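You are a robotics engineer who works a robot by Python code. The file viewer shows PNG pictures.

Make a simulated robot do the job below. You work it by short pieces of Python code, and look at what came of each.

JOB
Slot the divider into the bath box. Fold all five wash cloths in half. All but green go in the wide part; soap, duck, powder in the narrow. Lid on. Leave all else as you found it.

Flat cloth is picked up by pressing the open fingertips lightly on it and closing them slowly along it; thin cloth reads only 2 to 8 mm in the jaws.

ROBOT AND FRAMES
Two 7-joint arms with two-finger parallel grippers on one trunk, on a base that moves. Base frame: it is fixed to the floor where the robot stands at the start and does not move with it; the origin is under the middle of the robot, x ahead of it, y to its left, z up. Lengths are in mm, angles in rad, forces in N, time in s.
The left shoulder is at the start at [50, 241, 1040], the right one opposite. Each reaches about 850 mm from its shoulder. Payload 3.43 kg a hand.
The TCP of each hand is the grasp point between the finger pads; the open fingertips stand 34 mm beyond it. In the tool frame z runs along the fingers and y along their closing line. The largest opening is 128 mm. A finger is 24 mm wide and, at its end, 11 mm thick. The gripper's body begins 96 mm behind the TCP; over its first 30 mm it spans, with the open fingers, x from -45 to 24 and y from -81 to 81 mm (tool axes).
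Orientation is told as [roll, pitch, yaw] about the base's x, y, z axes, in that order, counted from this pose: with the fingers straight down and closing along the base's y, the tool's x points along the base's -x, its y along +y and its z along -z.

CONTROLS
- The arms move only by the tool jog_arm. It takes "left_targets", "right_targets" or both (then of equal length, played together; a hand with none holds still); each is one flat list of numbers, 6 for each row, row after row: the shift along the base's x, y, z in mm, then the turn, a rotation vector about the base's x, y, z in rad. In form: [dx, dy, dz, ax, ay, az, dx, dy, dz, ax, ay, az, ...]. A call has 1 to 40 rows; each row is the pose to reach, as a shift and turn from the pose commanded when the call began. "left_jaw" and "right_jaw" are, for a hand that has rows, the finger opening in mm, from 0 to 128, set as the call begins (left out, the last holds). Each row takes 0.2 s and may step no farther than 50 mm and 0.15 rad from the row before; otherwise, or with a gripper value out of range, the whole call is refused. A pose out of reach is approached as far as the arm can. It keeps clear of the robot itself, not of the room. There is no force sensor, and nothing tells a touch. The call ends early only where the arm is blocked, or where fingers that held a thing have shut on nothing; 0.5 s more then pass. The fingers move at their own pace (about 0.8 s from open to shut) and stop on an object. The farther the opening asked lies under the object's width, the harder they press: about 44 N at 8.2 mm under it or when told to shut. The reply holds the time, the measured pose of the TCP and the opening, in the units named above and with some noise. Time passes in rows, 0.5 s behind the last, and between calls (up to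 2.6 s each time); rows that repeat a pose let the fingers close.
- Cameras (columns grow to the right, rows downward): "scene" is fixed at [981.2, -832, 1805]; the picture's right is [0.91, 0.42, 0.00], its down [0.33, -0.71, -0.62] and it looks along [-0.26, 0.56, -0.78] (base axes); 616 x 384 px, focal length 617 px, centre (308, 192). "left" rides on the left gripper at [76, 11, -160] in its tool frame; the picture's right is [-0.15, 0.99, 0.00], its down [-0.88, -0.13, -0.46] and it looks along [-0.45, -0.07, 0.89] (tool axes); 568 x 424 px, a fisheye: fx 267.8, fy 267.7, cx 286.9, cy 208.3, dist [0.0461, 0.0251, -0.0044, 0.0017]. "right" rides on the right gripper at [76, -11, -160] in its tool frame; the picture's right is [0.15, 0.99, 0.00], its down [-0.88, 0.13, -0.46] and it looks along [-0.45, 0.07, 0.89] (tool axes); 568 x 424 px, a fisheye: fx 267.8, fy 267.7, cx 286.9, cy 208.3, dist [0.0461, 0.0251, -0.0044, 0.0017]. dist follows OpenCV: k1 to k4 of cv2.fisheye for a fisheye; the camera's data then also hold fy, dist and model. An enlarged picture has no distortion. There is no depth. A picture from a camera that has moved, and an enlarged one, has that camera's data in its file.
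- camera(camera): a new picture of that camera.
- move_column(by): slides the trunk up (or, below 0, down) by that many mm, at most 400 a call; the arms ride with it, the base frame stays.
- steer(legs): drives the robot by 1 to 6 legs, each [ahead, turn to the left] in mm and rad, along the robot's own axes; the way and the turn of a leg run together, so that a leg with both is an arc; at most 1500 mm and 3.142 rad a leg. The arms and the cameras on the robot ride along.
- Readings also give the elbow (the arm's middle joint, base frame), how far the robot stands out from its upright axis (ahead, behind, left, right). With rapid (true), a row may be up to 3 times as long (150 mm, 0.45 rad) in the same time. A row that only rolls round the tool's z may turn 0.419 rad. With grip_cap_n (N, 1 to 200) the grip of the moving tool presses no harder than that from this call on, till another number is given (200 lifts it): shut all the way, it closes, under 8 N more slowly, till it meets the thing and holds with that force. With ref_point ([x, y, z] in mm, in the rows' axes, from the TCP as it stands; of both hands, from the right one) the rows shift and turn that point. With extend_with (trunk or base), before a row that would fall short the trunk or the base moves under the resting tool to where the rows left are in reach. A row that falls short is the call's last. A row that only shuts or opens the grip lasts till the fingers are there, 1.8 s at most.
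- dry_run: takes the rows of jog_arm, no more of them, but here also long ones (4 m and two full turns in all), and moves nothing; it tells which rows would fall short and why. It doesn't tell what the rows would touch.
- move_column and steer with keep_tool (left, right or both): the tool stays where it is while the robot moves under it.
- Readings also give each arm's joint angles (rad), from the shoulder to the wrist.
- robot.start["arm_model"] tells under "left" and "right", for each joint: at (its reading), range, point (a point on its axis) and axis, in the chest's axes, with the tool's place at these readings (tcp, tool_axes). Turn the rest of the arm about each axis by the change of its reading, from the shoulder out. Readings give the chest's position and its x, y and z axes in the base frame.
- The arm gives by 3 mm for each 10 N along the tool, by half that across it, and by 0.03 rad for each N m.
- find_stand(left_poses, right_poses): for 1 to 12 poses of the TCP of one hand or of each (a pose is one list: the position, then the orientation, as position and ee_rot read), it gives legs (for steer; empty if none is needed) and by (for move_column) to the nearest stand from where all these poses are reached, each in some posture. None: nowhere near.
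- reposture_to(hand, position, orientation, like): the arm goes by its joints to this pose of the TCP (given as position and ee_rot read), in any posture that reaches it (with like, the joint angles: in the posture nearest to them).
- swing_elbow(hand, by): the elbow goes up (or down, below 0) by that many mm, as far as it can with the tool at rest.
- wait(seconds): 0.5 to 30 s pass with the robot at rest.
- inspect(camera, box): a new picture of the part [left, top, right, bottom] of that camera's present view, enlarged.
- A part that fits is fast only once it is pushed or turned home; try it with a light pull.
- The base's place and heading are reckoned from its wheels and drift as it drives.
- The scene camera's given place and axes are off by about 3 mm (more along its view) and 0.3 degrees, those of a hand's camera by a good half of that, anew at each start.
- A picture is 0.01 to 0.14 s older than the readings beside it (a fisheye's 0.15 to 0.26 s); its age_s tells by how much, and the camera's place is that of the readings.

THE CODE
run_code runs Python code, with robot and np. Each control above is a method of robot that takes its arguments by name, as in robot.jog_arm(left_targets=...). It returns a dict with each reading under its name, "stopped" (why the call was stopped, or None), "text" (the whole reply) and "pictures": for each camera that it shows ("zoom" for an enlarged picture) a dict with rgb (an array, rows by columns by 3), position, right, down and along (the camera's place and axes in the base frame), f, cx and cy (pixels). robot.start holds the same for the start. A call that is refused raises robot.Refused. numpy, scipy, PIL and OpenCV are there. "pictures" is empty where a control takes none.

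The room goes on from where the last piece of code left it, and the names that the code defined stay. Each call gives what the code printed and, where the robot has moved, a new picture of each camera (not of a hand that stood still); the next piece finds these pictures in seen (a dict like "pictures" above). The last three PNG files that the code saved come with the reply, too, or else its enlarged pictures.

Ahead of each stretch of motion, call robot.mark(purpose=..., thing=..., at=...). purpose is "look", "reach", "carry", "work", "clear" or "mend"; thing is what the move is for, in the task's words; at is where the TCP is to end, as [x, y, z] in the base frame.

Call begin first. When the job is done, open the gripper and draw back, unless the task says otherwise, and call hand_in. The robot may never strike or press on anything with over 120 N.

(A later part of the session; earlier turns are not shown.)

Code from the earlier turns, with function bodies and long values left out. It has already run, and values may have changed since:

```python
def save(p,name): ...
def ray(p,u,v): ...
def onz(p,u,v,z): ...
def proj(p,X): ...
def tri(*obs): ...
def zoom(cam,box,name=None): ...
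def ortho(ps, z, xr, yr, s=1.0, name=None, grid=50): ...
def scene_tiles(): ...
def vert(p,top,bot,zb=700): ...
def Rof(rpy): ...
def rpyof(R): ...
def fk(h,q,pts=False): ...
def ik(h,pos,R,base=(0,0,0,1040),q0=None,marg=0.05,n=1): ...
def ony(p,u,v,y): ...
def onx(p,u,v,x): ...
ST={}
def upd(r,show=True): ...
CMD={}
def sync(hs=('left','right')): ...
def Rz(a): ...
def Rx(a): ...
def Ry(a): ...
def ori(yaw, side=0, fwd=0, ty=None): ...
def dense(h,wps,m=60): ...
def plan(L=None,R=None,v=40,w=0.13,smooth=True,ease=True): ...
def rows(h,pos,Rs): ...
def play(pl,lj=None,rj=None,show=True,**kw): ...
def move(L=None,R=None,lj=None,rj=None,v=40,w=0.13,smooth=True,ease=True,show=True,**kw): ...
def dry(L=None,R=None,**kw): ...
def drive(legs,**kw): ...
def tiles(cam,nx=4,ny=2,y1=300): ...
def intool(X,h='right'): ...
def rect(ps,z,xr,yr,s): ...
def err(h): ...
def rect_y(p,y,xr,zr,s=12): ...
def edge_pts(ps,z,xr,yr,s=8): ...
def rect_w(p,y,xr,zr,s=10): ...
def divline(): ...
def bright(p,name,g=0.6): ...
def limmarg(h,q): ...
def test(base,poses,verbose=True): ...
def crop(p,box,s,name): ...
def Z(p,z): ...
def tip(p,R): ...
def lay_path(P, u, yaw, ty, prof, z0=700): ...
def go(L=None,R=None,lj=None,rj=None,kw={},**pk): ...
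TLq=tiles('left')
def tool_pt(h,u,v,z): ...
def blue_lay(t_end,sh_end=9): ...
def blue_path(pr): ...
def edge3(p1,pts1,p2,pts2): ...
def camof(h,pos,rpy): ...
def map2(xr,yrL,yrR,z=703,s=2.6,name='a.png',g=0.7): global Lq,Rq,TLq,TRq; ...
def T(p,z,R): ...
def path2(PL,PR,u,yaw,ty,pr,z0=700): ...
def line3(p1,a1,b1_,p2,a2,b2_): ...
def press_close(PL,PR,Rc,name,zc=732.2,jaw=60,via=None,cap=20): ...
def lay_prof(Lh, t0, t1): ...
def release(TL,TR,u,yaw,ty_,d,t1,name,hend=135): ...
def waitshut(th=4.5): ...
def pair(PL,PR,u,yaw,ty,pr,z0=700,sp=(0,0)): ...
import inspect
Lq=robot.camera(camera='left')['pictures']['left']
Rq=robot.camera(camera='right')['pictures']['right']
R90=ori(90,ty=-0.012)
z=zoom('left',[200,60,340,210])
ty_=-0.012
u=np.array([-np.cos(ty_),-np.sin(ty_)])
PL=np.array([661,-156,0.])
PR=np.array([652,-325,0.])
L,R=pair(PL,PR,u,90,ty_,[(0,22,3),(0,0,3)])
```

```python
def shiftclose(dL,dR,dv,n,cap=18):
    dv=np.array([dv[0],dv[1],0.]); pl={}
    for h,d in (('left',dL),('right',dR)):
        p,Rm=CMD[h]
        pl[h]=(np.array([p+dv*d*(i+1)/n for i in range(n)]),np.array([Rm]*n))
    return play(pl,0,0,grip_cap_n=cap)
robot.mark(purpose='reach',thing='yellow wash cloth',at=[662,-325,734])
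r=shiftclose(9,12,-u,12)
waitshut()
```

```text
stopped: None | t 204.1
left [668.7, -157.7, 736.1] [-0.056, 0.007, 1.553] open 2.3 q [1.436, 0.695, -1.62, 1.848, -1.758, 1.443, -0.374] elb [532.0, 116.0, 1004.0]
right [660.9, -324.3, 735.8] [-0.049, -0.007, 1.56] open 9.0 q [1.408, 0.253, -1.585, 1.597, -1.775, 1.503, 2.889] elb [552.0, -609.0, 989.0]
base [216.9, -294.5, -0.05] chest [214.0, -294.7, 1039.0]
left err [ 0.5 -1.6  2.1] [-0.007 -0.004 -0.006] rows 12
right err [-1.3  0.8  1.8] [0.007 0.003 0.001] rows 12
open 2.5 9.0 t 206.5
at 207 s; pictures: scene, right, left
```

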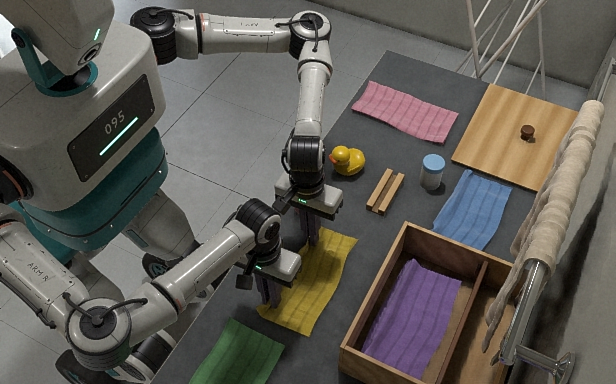

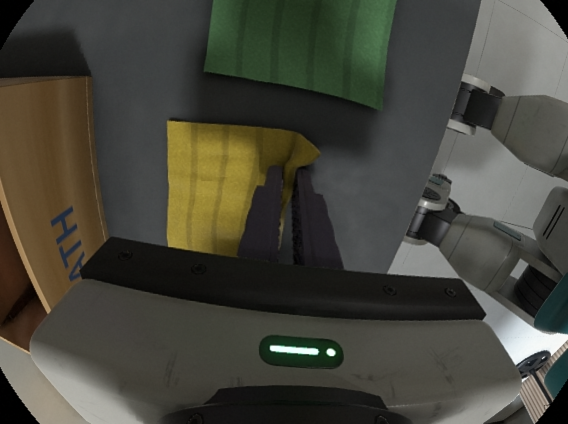

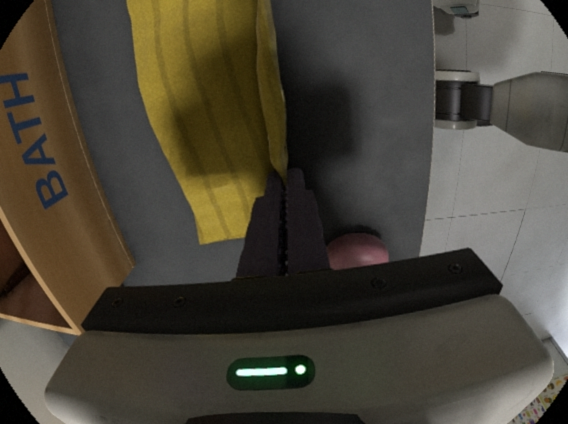

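```python
z=zoom('right',[235,110,345,230]); bright(z,'a.png',.5)
z=zoom('scene',[245,245,315,325]); bright(z,'b.png',.6)
map2((600,790),(-260,-90),(-400,-280),z=703,s=3.4,name='c.png',g=.6)
```

```text
at 207 s; pictures: a.png, b.png, c.png
```

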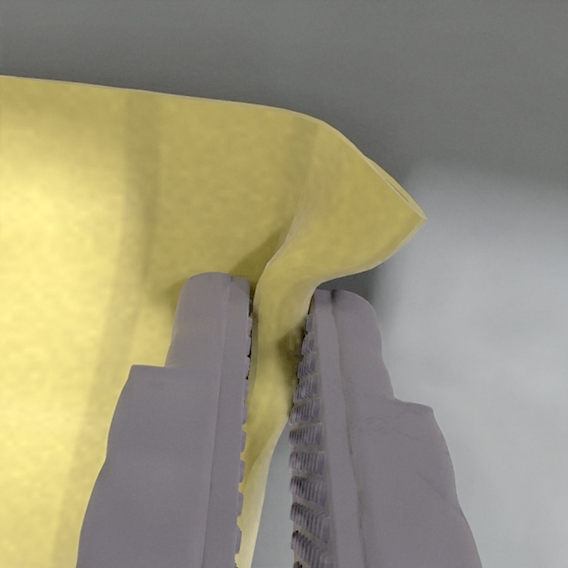

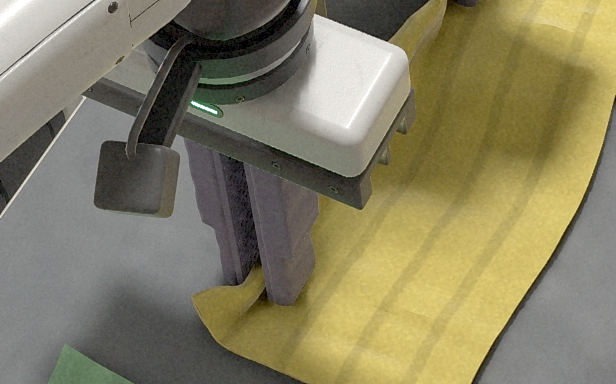

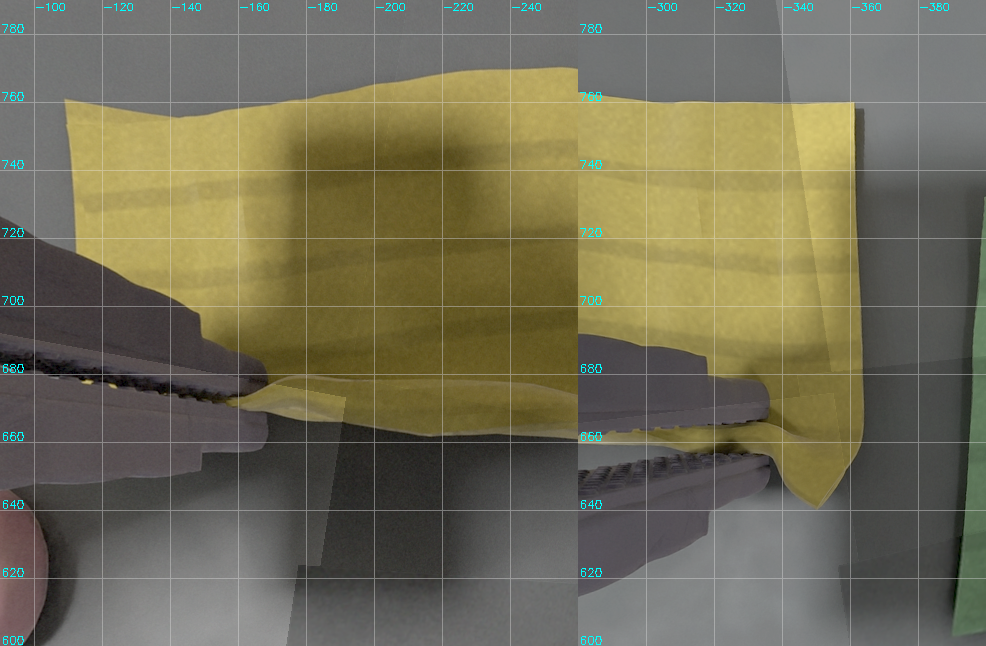

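```python
PL=np.array([670,-156,0.]);PR=np.array([664,-325,0.])
robot.mark(purpose='carry',thing='yellow wash cloth',at=[880,-328,760])
L,R=pair(PL,PR,u,90,ty_,[(0,5,3),(-4,30,2)])
r=go(L,R,v=[3,12])
```

```text
stopped: None | t 207.9
left [672.7, -156.4, 764.6] [-0.036, 0.0, 1.56] open 2.3 q [1.501, 0.688, -1.607, 1.831, -1.677, 1.494, -0.389] elb [535.0, 114.0, 1021.0]
right [666.8, -325.0, 764.2] [-0.033, 0.002, 1.559] open 8.8 q [1.452, 0.244, -1.546, 1.573, -1.717, 1.559, 2.866] elb [555.0, -607.0, 1004.0]
base [216.9, -294.5, -0.05] chest [214.7, -294.5, 1039.2]
left err [-0.1 -0.4  0.6] [-0.    -0.001  0.001] rows 5
right err [-0.   0.   0.2] [-0.002  0.002  0.   ] rows 5
at 208 s; pictures: scene, right, left
```

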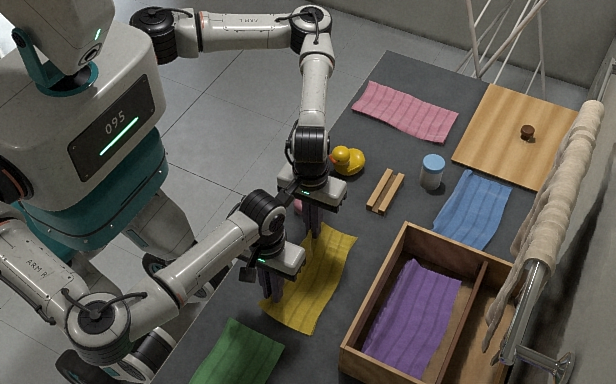

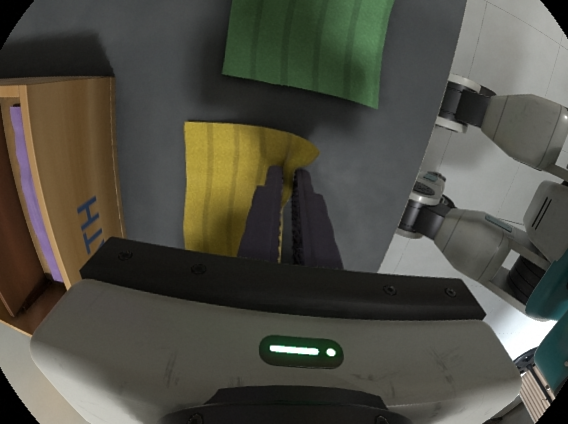

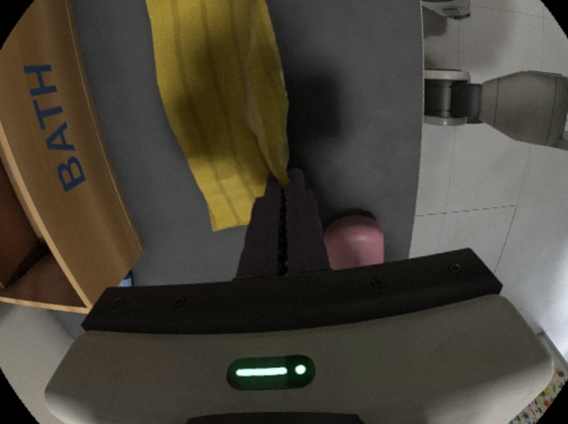

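```python
L,R=pair(PL,PR,u,90,ty_,[(-30,80,2),(-60,150,6),(-90,225,12)])
r=go(L,R,v=[22,30,30])
if r and not r['stopped']:
    r=drive([[165,0]])
```

```text
stopped: None | t 210.2
left [753.6, -157.2, 958.5] [-0.208, -0.003, 1.559] open 2.3 q [1.808, 0.571, -1.431, 1.538, -1.557, 1.735, -0.571] elb [545.0, 83.0, 1106.0]
right [746.9, -325.9, 958.0] [-0.206, -0.002, 1.562] open 8.8 q [1.78, 0.147, -1.382, 1.269, -1.62, 1.744, 2.656] elb [554.0, -577.0, 1107.0]
base [216.9, -294.5, -0.05] chest [214.7, -294.5, 1039.2]
left err [ 0.7 -0.2  0.2] [0.003 0.001 0.   ] rows 9
right err [-0.   0.1 -0.3] [0.002 0.003 0.003] rows 9
stopped: None | t 211.9
left [920.4, -164.9, 958.3] [-0.208, -0.002, 1.557] open 2.3 q [1.808, 0.572, -1.431, 1.541, -1.555, 1.735, -0.571] elb [712.0, 76.0, 1106.0]
right [914.1, -333.8, 958.0] [-0.206, -0.002, 1.56] open 8.8 q [1.78, 0.145, -1.384, 1.269, -1.62, 1.744, 2.656] elb [721.0, -584.0, 1107.0]
base [381.6, -300.2, -0.046] chest [381.8, -301.9, 1039.3]
at 212 s; pictures: scene, right, left
```

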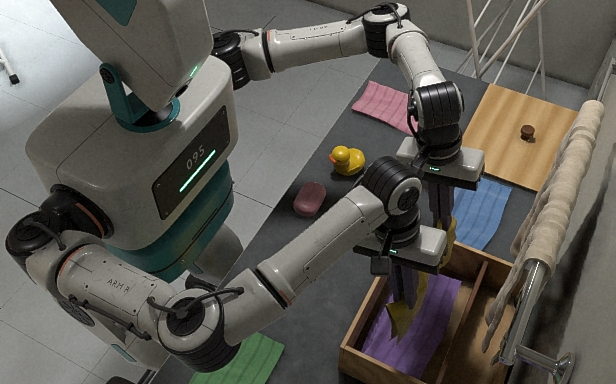

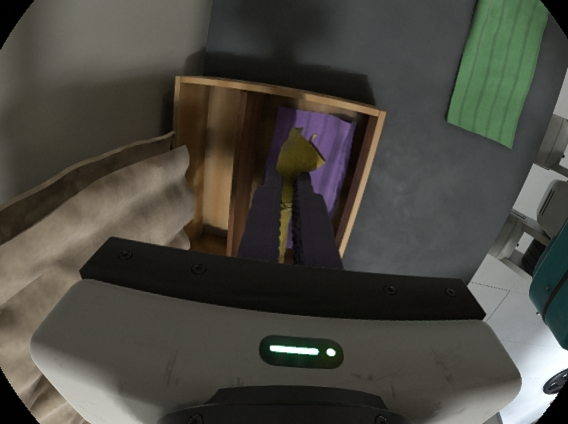

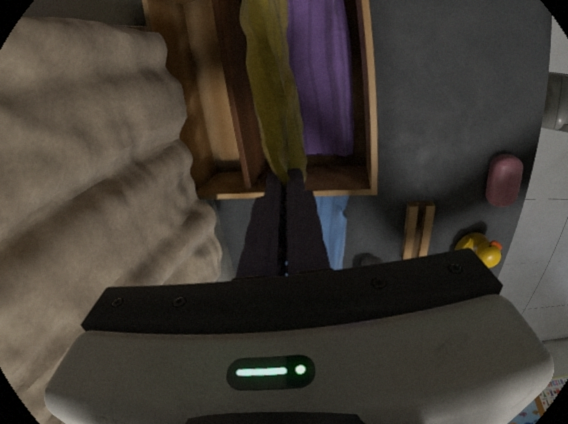

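```python
Zs=zoom('scene',[370,200,480,350]); bright(Zs,'a.png',.55)
Zr=zoom('right',[250,100,350,200]); bright(Zr,'b.png',.5)
map2((820,1130),(-330,-70),(-420,-230),z=798,s=2.2,name='c.png')
```

```text
at 214 s; pictures: a.png, b.png, c.png
```

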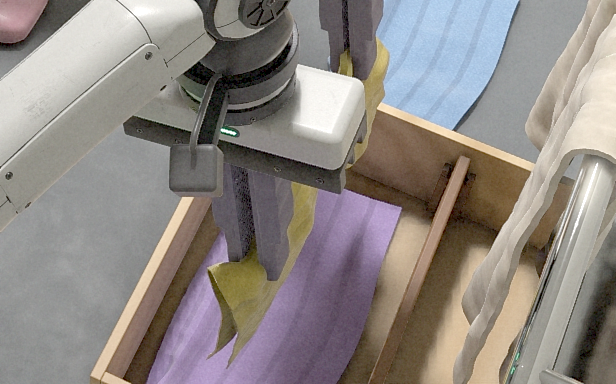

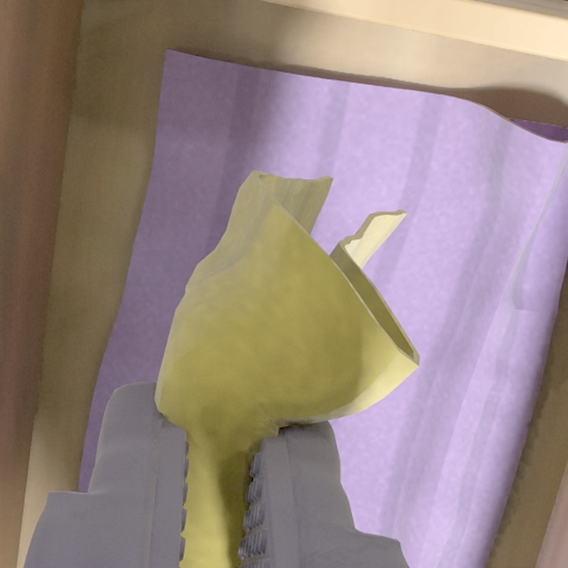

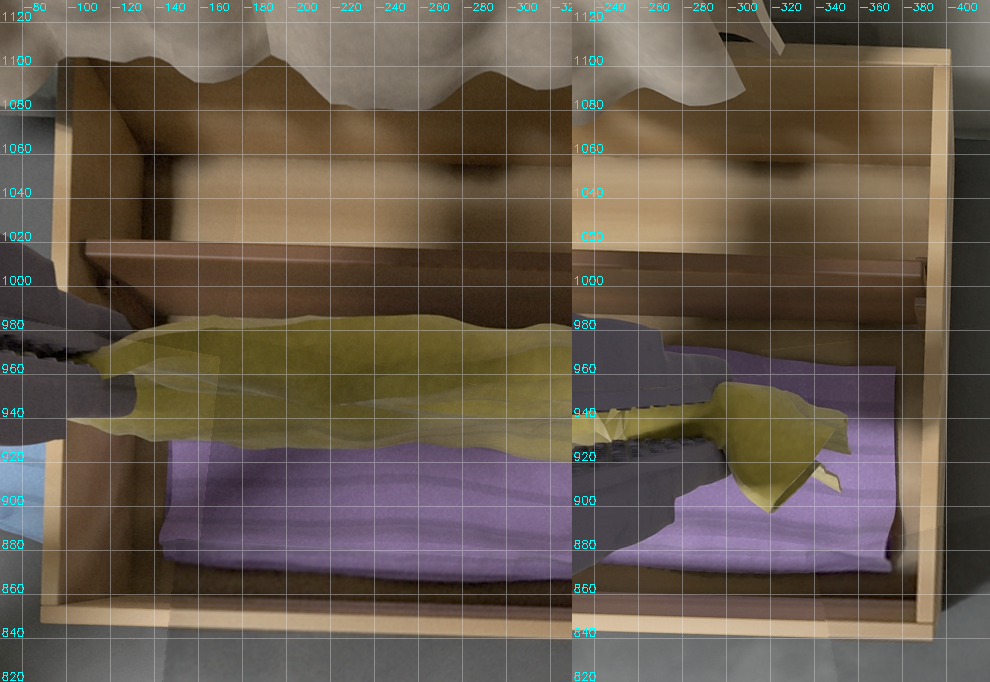

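```python
print(tri((Zs,227,370),(Zr,332,178)),tri((Zs,208,358),(Zr,405,211)))
print(tip(*CMD['right'])[0], CMD['right'][0]+34*CMD['right'][1][:,2], CMD['left'][0]+34*CMD['left'][1][:,2])
```

```text
(array([ 921.6, -359.3,  814.4]), [0.3, 0.3]) (array([ 906.2, -354.2,  809. ]), [0.2, 0.2])
[ 907.145 -333.791  991.281] [ 921.055 -333.809  924.719] [ 927.421 -164.93   925.033]
at 214 s; pictures: none, as the robot has not moved
```

```python
ty_=-0.038; u=np.array([-np.cos(ty_),-np.sin(ty_)])
SL=np.array([1005,-165.5,0.]);SR=np.array([998.5,-334.5,0.])
boxpr=[(22,185,14),(6,135,15),(0,113,15),(4,105,15),(28,92,15),(66,79,14),(90,50,13),(101,22,12),(104,13,12)]
def boxlay(SL,SR,z0,kL,kR):
    def sc(k): return [(d*(k if i>1 else 1),h*k if 1<i<8 else (h-100*(1-k) if i<2 else h),t) for i,(d,h,t) in enumerate(boxpr)]
    L=pair(SL,SR,u,90,ty_,sc(kL),z0=z0)[0]; R=pair(SL,SR,u,90,ty_,sc(kR),z0=z0)[1]
    return L,R
L,R=boxlay(SL,SR,710,0.92,0.98)
for a,b in zip(L,R): print(a[0].round(),b[0].round())
r=go(L,R,v=[25,22,14,10,20,22,20,18,12])
```

```text
[ 975. -164.  920.] [ 968. -333.  926.]
[ 990. -165.  870.] [ 984. -334.  876.]
[ 996. -165.  847.] [ 990. -334.  854.]
[ 993. -165.  839.] [ 986. -334.  846.]
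[ 970. -164.  827.] [ 962. -333.  833.]
[ 936. -163.  816.] [ 926. -332.  820.]
[ 915. -162.  789.] [ 903. -331.  792.]
[ 905. -162.  763.] [ 893. -330.  765.]
[ 902. -162.  756.] [ 890. -330.  756.]
stopped: None | t 217.8
left [902.2, -161.7, 756.6] [-0.213, 0.002, 1.534] open 2.3 q [1.463, 0.668, -1.593, 1.742, -1.861, 1.4, -0.459] elb [705.0, 101.0, 1011.0]
right [888.4, -329.9, 756.9] [-0.208, 0.002, 1.536] open 8.8 q [1.459, 0.213, -1.59, 1.494, -1.876, 1.463, 2.862] elb [724.0, -605.0, 1005.0]
base [385.4, -300.0, -0.051] chest [382.2, -301.9, 1039.3]
left err [-0.1 -0.1  0.3] [-0.002 -0.003  0.001] rows 16
right err [-1.2  0.5  0.6] [-0.002  0.002  0.003] rows 16
at 218 s; pictures: scene, right, left
```

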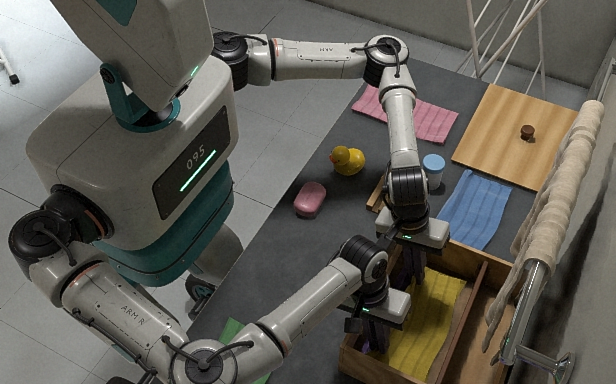

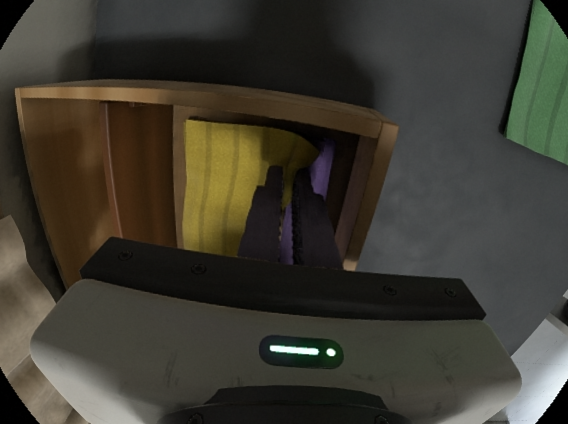

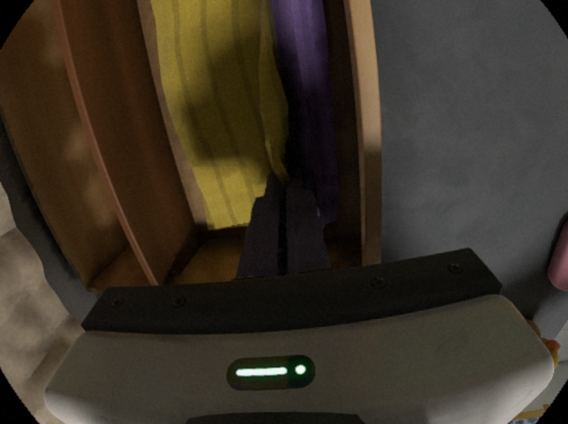

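```python
L=pair(SL,SR,u,90,ty_,[(101,36,11),(106,100,6),(120,150,0)],z0=710)[0]
R=pair(SL,SR,u,90,ty_,[(105,36,11),(109,100,6),(120,150,0)],z0=710)[1]
robot.mark(purpose='clear',thing='yellow wash cloth',at=list(R[-1][0].round()))
move([(None,None)],[(None,None)],lj=18,rj=17,grip_cap_n=200,ease=False,show=False)
r=go(L,R,v=[15,30,35])
```

```text
stopped: None | t 221.2
left [884.5, -160.9, 893.1] [0.0, 0.0, 1.534] open 18.5 q [1.695, 0.595, -1.464, 1.566, -1.468, 1.747, -0.578] elb [716.0, 82.0, 1074.0]
right [877.6, -330.3, 894.5] [-0.004, 0.0, 1.536] open 16.8 q [1.665, 0.147, -1.408, 1.288, -1.532, 1.765, 2.714] elb [728.0, -585.0, 1072.0]
base [385.4, -300.0, -0.051] chest [382.2, -301.9, 1039.4]
left err [-0.6  0.  -0.9] [ 0.    -0.     0.001] rows 7
right err [-1.  -0.4  0.5] [-0.    -0.004  0.003] rows 7
at 221 s; pictures: scene, right, left
```

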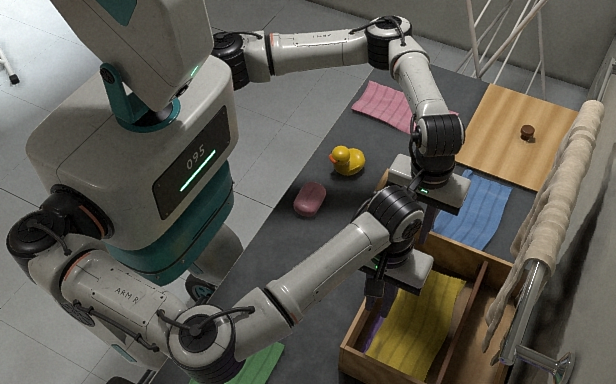

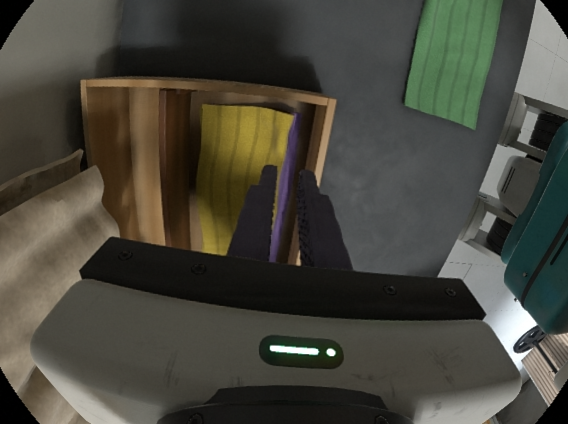

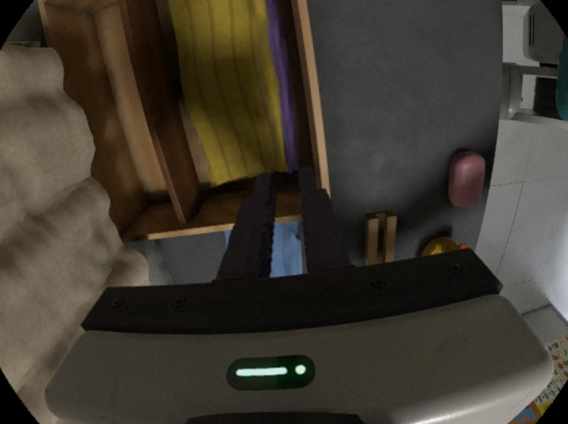

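```python
map2((830,1050),(-330,-70),(-420,-230),z=712,s=2.4,name='a.png')
z=zoom('scene',[340,240,490,384]); bright(z,'b.png',.7)
z=zoom('scene',[330,60,560,270]); bright(z,'c.png',.8)
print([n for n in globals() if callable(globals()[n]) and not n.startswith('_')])
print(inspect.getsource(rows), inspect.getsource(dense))
```

```text
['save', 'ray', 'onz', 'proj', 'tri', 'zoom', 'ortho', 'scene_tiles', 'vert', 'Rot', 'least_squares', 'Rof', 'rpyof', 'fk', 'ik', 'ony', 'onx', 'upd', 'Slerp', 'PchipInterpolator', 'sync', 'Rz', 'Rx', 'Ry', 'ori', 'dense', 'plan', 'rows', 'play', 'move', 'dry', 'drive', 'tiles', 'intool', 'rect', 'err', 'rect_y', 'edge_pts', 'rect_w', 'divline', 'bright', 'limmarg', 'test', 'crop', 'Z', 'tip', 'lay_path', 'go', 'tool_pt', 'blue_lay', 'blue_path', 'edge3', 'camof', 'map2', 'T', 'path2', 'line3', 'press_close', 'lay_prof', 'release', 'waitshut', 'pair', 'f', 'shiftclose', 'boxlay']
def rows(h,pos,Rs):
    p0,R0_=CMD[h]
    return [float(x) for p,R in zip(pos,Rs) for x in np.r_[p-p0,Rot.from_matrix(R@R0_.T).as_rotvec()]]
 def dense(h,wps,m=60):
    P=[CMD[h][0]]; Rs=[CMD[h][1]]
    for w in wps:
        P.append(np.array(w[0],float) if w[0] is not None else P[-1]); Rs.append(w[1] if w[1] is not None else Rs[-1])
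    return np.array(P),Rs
at 221 s; pictures: a.png, b.png, c.png
```

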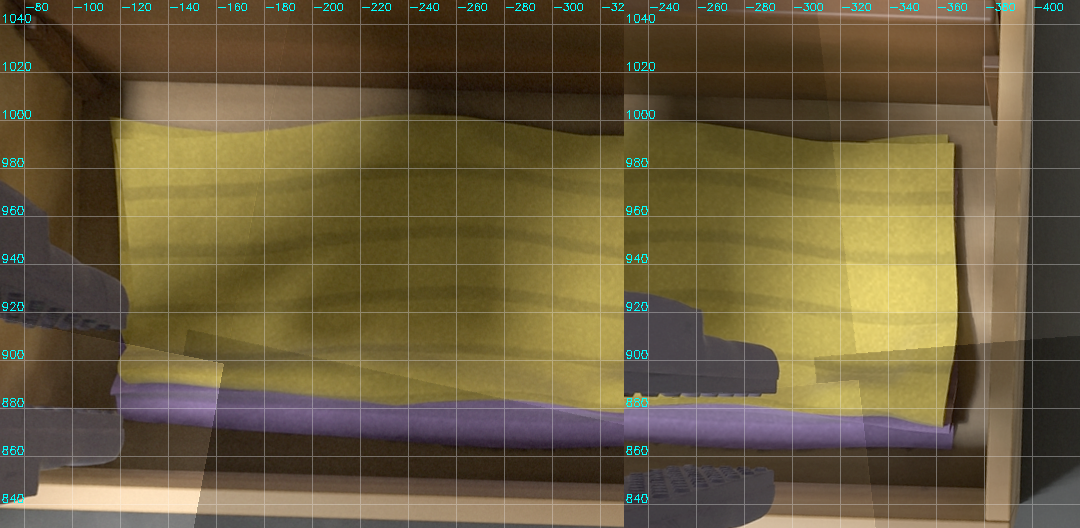

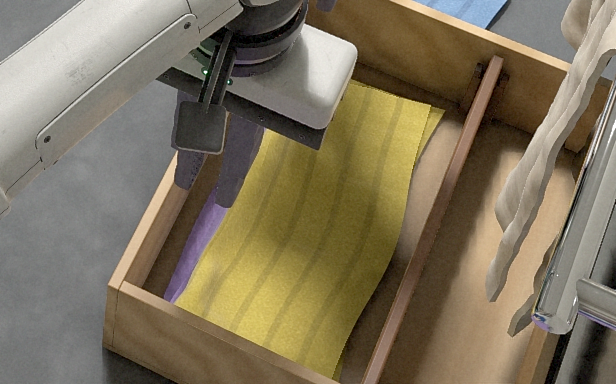

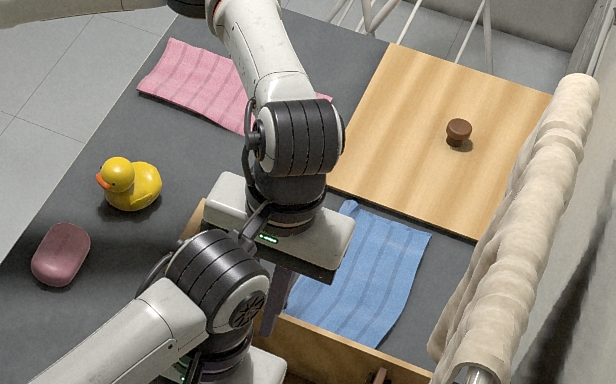

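```python
def curbase():
    c=ST['chest position']; a=ST['chest axes'][0]; return (c[0],c[1],np.arctan2(a[1],a[0]))
def virt(base,W,dz=0):
    cb=curbase(); Rd=Rz(cb[2]-base[2])
    return [(Rd@(np.array(p)-[base[0],base[1],dz])+[cb[0],cb[1],0],Rd@Rm) for p,Rm in W]
def vdry(base,L=None,R=None,dz=0,short=True):
    a={}
    for h,W in (('left',L),('right',R)):
        if W:
            V=virt(base,W,dz); a[h+'_targets']=rows(h,[v[0] for v in V],[v[1] for v in V])
    t=robot.dry_run(**a)['text']
    if 'every row is in reach' in t: return 'OK'
    import re
    return re.sub(r'; (another posture|with extend_with|a shift|the last pose|no other)[^)]*','',t) if short else t
BL=np.array([925,135,0.]);BR=np.array([910,-34,0.]); tyb=-0.09; ub=np.array([-np.cos(tyb),-np.sin(tyb)])
bl,br=pair(BL,BR,ub,90,tyb,[(0,150,3),(0,0,3),(0,220,10)])
xl,xr=boxlay(SL,SR,714,1,1); xl=[xl[i] for i in (0,2,5,8)]; xr=[xr[i] for i in (0,2,5,8)]
for base in [(430,-100,-0.045),(430,-140,-0.045),(430,-60,-0.045),(430,-180,-0.045),(420,-100,0.1),(420,-100,-0.2),(380,-100,0.2),(380,-100,-0.25),(380,-160,0.25),(380,-160,-0.15)]:
    print(base,'\n  blue:',vdry(base,bl,br),'\n  box:',vdry(base,xl,xr))
```

```text
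(430, -100, -0.045) 
  blue: OK 
  box: OK
(430, -140, -0.045) 
  blue: OK 
  box: OK
(430, -60, -0.045) 
  blue: OK 
  box: OK
(430, -180, -0.045) 
  blue: right hand would fall short: row 1, 2, 3 (row 1: the arm would meet the robot's body; short by 27.0 mm and 0.017 rad; no clear posture reaches the last pose from here; it does with the tool turned by [0.506, -0.052, 0.087] rad about the base axes) 
  box: OK
(420, -100, 0.1) 
  blue: OK 
  box: OK
(420, -100, -0.2) 
  blue: right hand would fall short: row 1, 2, 3 (row 1: the arm would meet the robot's body; short by 16.0 mm and 0.017 rad; no clear posture reaches the last pose from here; it does with the base 100.0 mm ahead and 0.0 to the left; it does with the tool turned by [0.035, -0.524, 0.0] rad about the base axes) 
  box: OK
(380, -100, 0.2) 
  blue: OK 
  box: left hand would fall short: row 1, 2, 3, 4 (row 1: the arm would meet the robot's body; short by 67.0 mm and 0.052 rad; no clear posture reaches the last pose from here; it does with the base 100.0 mm ahead and 0.0 to the left; it does with the tool turned by [-0.07, -0.244, 0.0] rad about the base axes)
(380, -100, -0.25) 
  blue: right hand would fall short: row 1, 2, 3 (row 1: the arm would meet the robot's body; short by 65.0 mm and 0.052 rad; no clear posture reaches the last pose from here) 
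  box: OK
(380, -160, 0.25) 
  blue: OK 
  box: left hand would fall short: row 1, 2, 3 (row 1: the arm would meet the robot's body; short by 38.0 mm and 0.052 rad)
(380, -160, -0.15) 
  blue: right hand would fall short: row 1, 2, 3 (row 1: the arm would meet the robot's body; short by 79.0 mm and 0.035 rad; no clear posture reaches the last pose from here) 
  box: OK
at 221 s; pictures: scene
```

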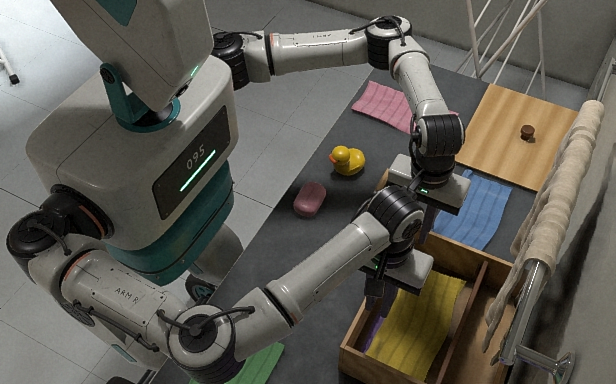

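```python
KL=np.array([632,256,0.]);KR=np.array([801,241,0.]); tyk=-0.088; uk=np.array([-np.sin(-tyk),-np.cos(tyk)])
print(uk)
kl,kr=pair(KL,KR,uk,180,tyk,[(0,130,3),(0,0,3),(-60,220,5)])
print(kl[1],kr[1])
for base in [(350,41,0.91),(350,0,0.91),(350,-20,0.8),(340,-40,0.8),(340,0,0.7),(330,-60,0.9),(300,-60,0.8),(300,-90,0.8),(360,-60,1.0),(360,-90,1.0),(330,30,0.6)]:
    print(base,vdry(base,kl,kr))
```

```text
[-0.088 -0.996]
(array([631.844, 254.227, 733.953]), array([[ 0.996, -0.088,  0.005],
       [-0.088, -0.995,  0.052],
       [-0.   , -0.052, -0.999]])) (array([800.844, 239.227, 733.953]), array([[ 0.996, -0.088,  0.005],
       [-0.088, -0.995,  0.052],
       [-0.   , -0.052, -0.999]]))
(350, 41, 0.91) OK
(350, 0, 0.91) OK
(350, -20, 0.8) OK
(340, -40, 0.8) OK
(340, 0, 0.7) OK
(330, -60, 0.9) OK
(300, -60, 0.8) OK
(300, -90, 0.8) OK
(360, -60, 1.0) OK
(360, -90, 1.0) OK
(330, 30, 0.6) OK
at 221 s; pictures: scene
```

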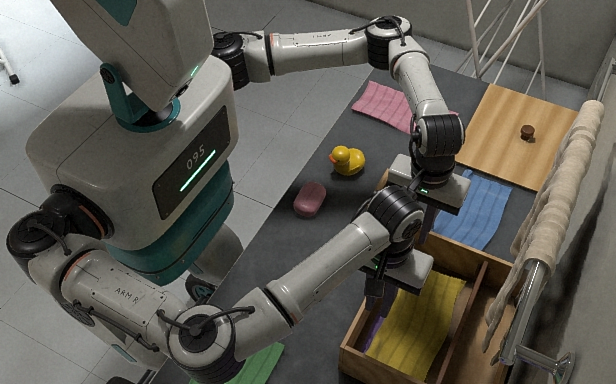

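```python
robot.mark(purpose='reach',thing='pink wash cloth',at=[801,240,734])
r=drive([[-250,0],[0,0.935],[262,0]])
print(curbase())
if not r['stopped']:
    L,R=pair(KL+[0,8,0],KR+[0,8,0],uk,180,tyk,[(0,140,0),(0,95,0)])
    r=go(L,R,lj=32,rj=32,v=[42,25])
```

```text
stopped: None | t 227.1
left [482.4, 398.7, 893.4] [0.0, 0.0, 2.468] open 18.5 q [1.695, 0.595, -1.463, 1.566, -1.468, 1.747, -0.578] elb [187.0, 407.0, 1075.0]
right [613.6, 292.9, 894.4] [0.0, 0.0, 2.47] open 16.8 q [1.665, 0.143, -1.408, 1.283, -1.531, 1.765, 2.712] elb [729.0, 21.0, 1072.0]
base [295.5, -90.2, 0.889] chest [297.1, -88.9, 1039.4]
(297.1, -88.9, np.float64(0.8884652196922034))
stopped: None | t 230.1
left [632.3, 264.0, 829.5] [-0.002, -0.002, 3.054] open 32.3 q [1.616, 0.045, -1.55, 1.255, -1.536, 1.607, 0.234] elb [342.0, 339.0, 1054.0]
right [801.2, 249.2, 828.7] [0.003, 0.0, 3.056] open 31.7 q [1.557, 0.44, -1.456, 1.141, -1.627, 1.667, 1.674] elb [787.0, -49.0, 1038.0]
base [295.9, -89.8, 0.889] chest [297.4, -88.6, 1039.4]
left err [0.3 0.  0.5] [0.002 0.002 0.   ] rows 10
right err [ 0.2  0.2 -0.3] [-0.003  0.     0.002] rows 10
at 230 s; pictures: scene, right, left
```

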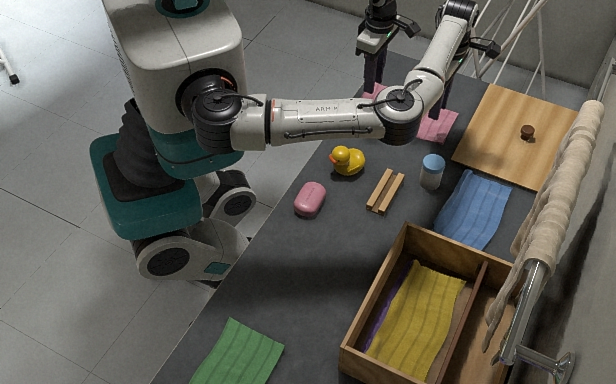

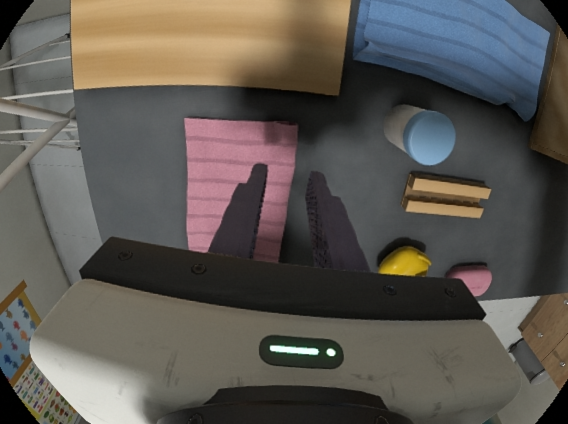

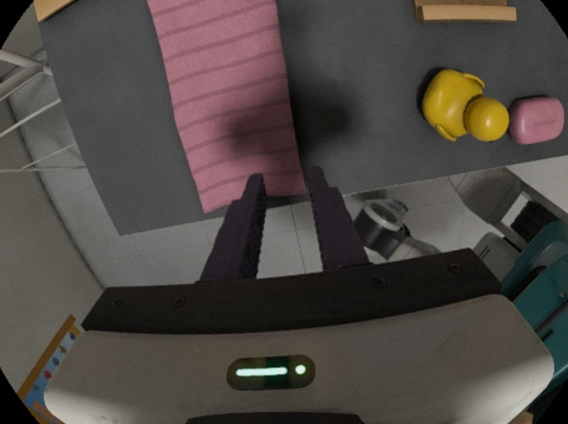

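```python
map2((570,900),(210,390),(190,380),z=703,s=2.8,name='a.png',g=.7)
z=zoom('right',[170,100,330,200]); bright(z,'b.png',.7)
z=zoom('left',[190,90,340,230]); bright(z,'c.png',.7)
Lk,Rk,TLk,TRk=Lq,Rq,TLq,TRq
```

```text
at 230 s; pictures: a.png, b.png, c.png
```

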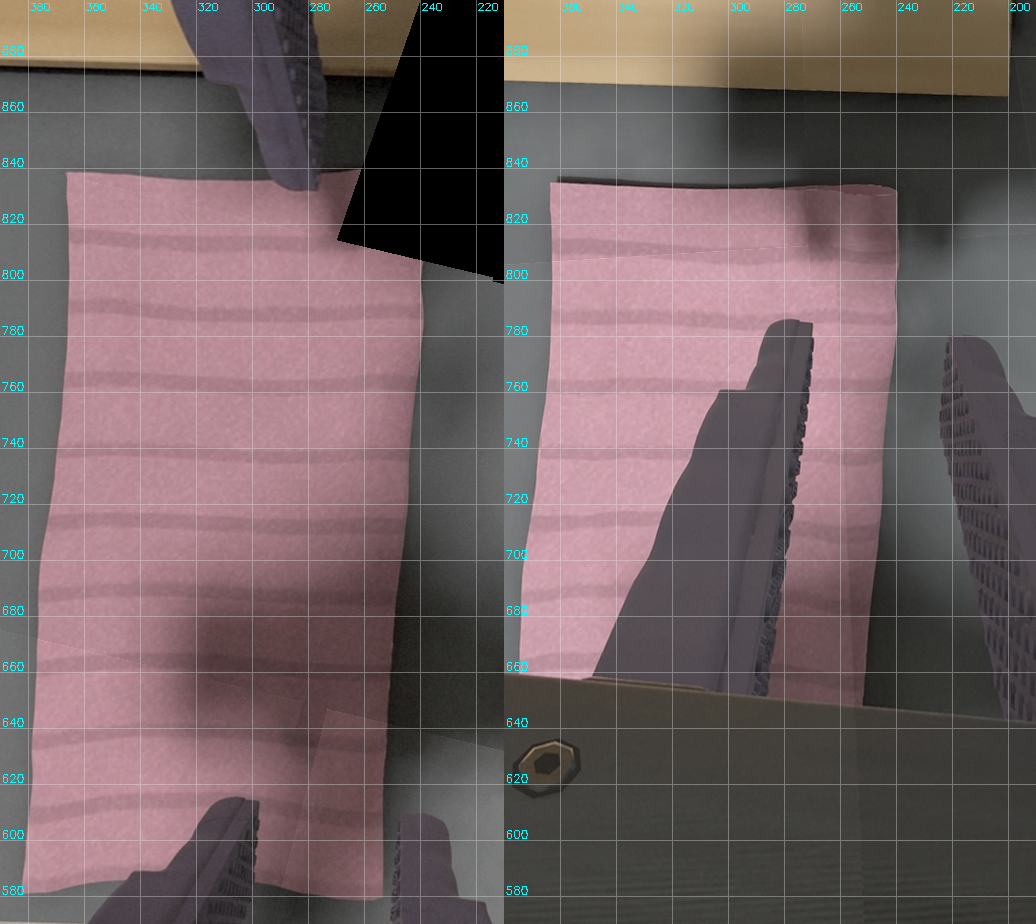

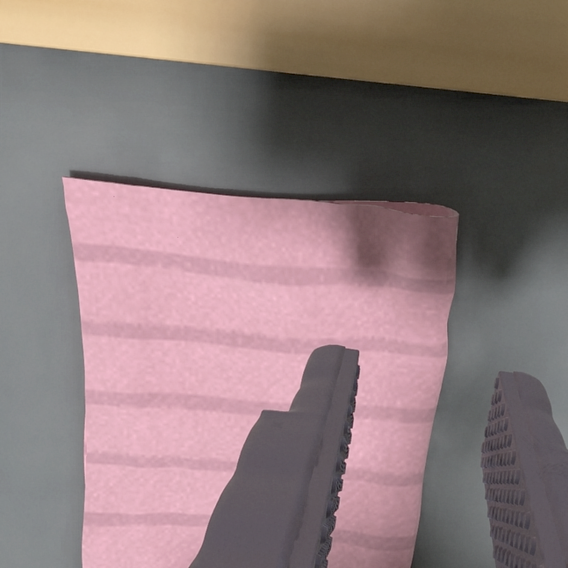

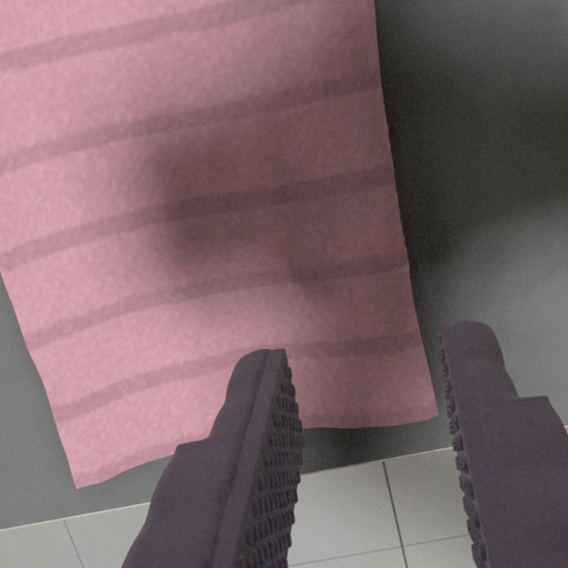

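```python
KL=np.array([625,264,0.]);KR=np.array([793.5,250.5,0.]); tyk=-0.08; uk=np.array([-np.sin(-tyk),-np.cos(tyk)])
L,R=pair(KL,KR,uk,180,tyk,[(0,22,3),(0,0,3)])
r=go(L,R,v=[30,10])
print(err('left'),err('right'))
if r and not r['stopped'] and all(0.6<err(h)[0][2]<3.5 for h in ('left','right')):
    r=shiftclose(12,12,-uk,12)
    if max(ST['left_opening'],ST['right_opening'])>10: waitshut(10)
```

```text
stopped: None | t 231.6
left [624.7, 262.7, 735.5] [-0.051, 0.004, 3.06] open 32.5 q [1.48, 0.056, -1.672, 1.307, -1.679, 1.457, 0.297] elb [339.0, 341.0, 1010.0]
right [793.6, 249.2, 735.4] [-0.052, 0.0, 3.058] open 31.7 q [1.396, 0.478, -1.497, 1.216, -1.721, 1.459, 1.71] elb [790.0, -63.0, 992.0]
base [295.9, -89.8, 0.889] chest [297.1, -88.8, 1039.5]
left err [-0.2  0.5  1.5] [-0.002 -0.004 -0.002] rows 6
right err [0.2 0.5 1.4] [-0.     0.    -0.004] rows 6
(array([-0.158,  0.474,  1.547]), array([-0.002, -0.004, -0.002])) (array([0.242, 0.474, 1.447]), array([-0.   ,  0.   , -0.004]))
stopped: None | t 234.5
left [626.9, 272.4, 737.6] [-0.056, 0.004, 3.063] open 2.9 q [1.485, 0.058, -1.67, 1.281, -1.677, 1.457, 0.271] elb [338.0, 341.0, 1011.0]
right [794.8, 259.5, 736.0] [-0.047, 0.0, 3.065] open 9.0 q [1.401, 0.433, -1.496, 1.147, -1.717, 1.464, 1.677] elb [783.0, -51.0, 992.0]
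base [295.9, -89.8, 0.889] chest [297.0, -89.3, 1039.4]
left err [ 1.1 -1.8  3.6] [ 0.003 -0.004  0.001] rows 12
right err [ 0.5 -1.2  2. ] [-0.005  0.     0.003] rows 12
at 235 s; pictures: scene, right, left
```

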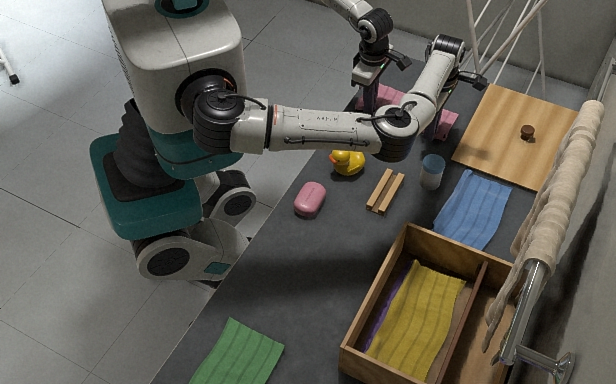

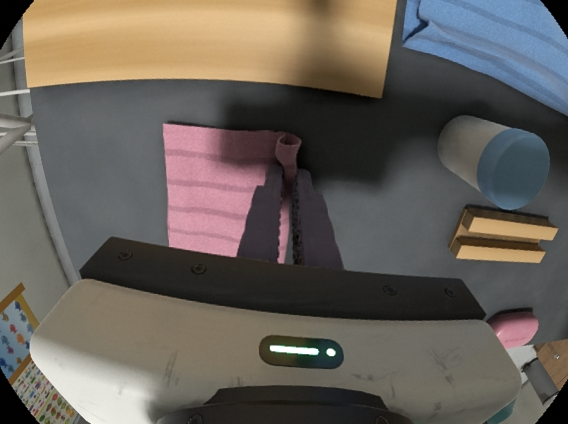

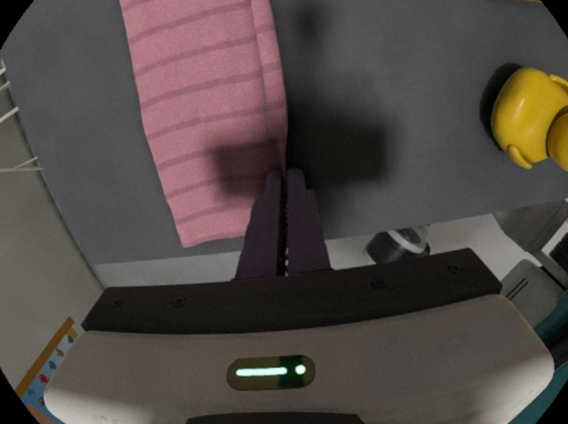

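```python
z=zoom('right',[235,110,345,230]); bright(z,'a.png',.5)
z=zoom('left',[225,100,335,220]); bright(z,'b.png',.5)
map2((570,860),(230,390),(220,380),z=703,s=3.2,name='c.png',g=.6)
```

```text
at 235 s; pictures: a.png, b.png, c.png
```

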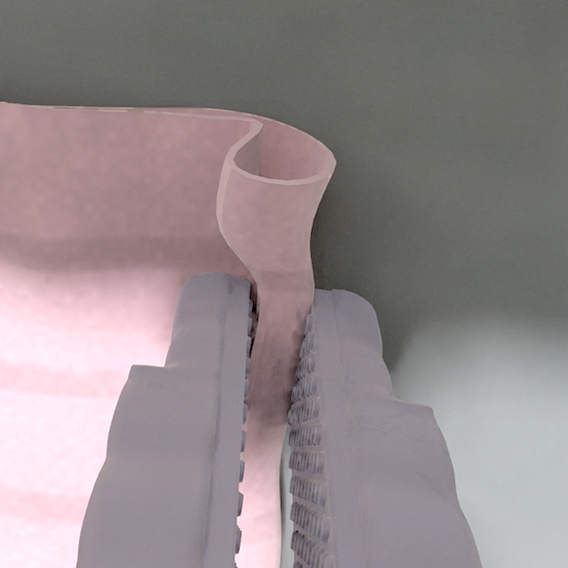

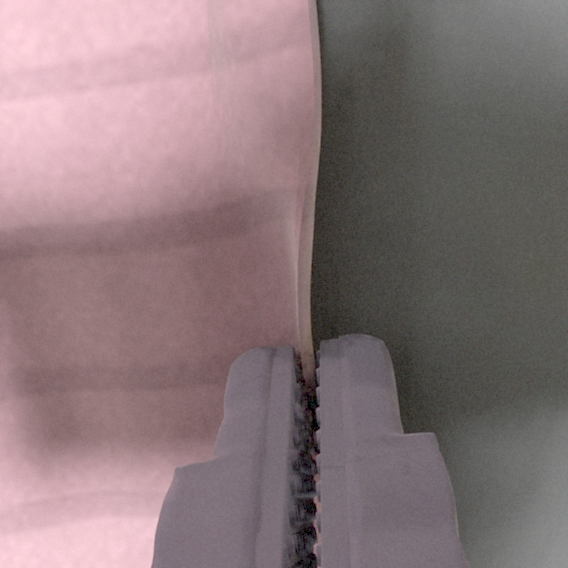

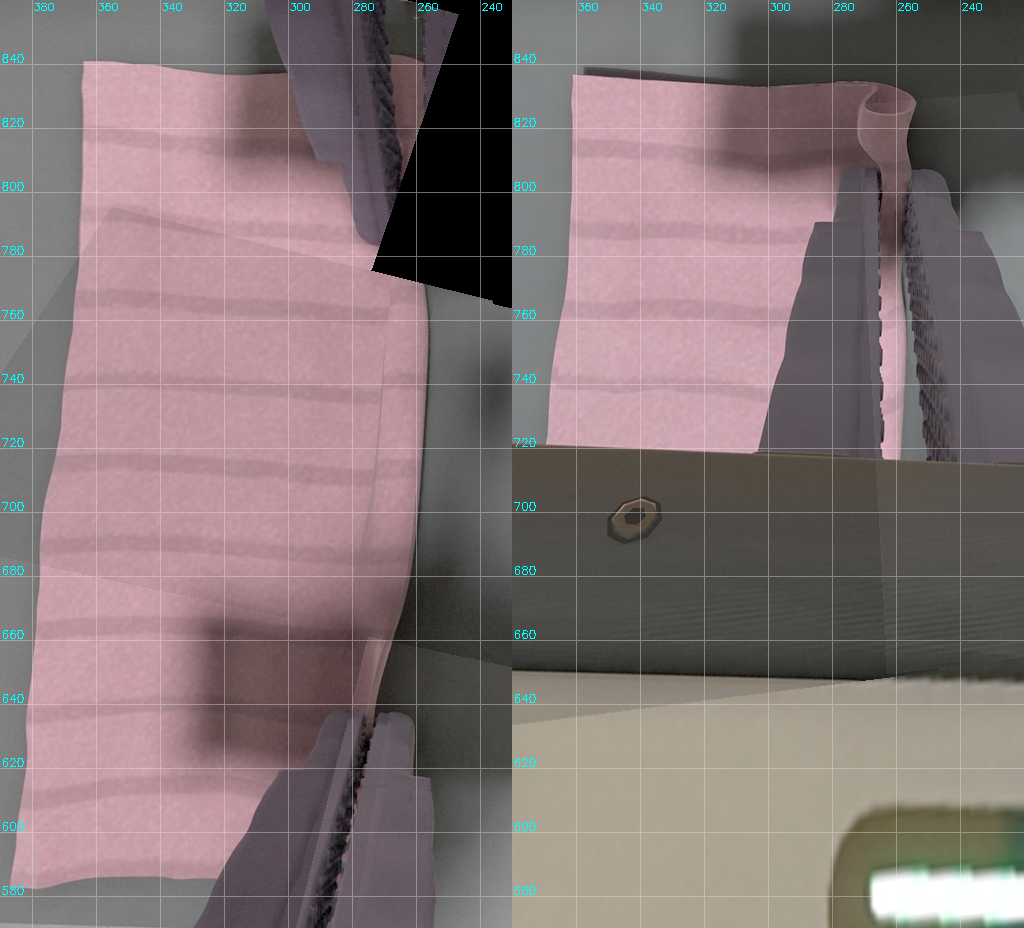

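```python
KL2=KL-uk*12; KR2=KR-uk*12
robot.mark(purpose='carry',thing='pink wash cloth',at=[888,-330,760])
L,R=pair(KL2,KR2,uk,180,tyk,[(0,6,3),(-8,35,2),(-30,80,1)])
r=go(L,R,v=[4,12,22])
```

```text
Traceback (most recent call last):
  File "code156", line 1, in <module>
    KL2=KL-uk*12; KR2=KR-uk*12
        ~~^~~~~~
ValueError: operands could not be broadcast together with shapes (3,) (2,)
at 235 s; pictures: none, as the robot has not moved
```

```python
uk3=np.r_[uk,0]
KL2=KL-uk3*12; KR2=KR-uk3*12
robot.mark(purpose='carry',thing='pink wash cloth',at=[888,-330,760])
L,R=pair(KL2,KR2,uk,180,tyk,[(0,6,3),(-8,35,2),(-30,80,1)])
r=go(L,R,v=[4,12,22])
```

```text
stopped: None | t 236.6
left [628.6, 305.9, 815.2] [-0.024, 0.002, 3.063] open 2.3 q [1.6, 0.091, -1.576, 1.208, -1.567, 1.581, 0.15] elb [331.0, 348.0, 1048.0]
right [797.1, 292.2, 814.1] [-0.019, -0.003, 3.065] open 8.4 q [1.541, 0.288, -1.457, 0.916, -1.655, 1.616, 1.59] elb [760.0, -10.0, 1032.0]
base [295.9, -89.8, 0.889] chest [297.4, -88.5, 1039.4]
left err [0.3 0.6 1.2] [ 0.006 -0.003  0.001] rows 8
right err [0.3 0.4 0.1] [0.002 0.003 0.003] rows 8
at 237 s; pictures: scene, right, left
```

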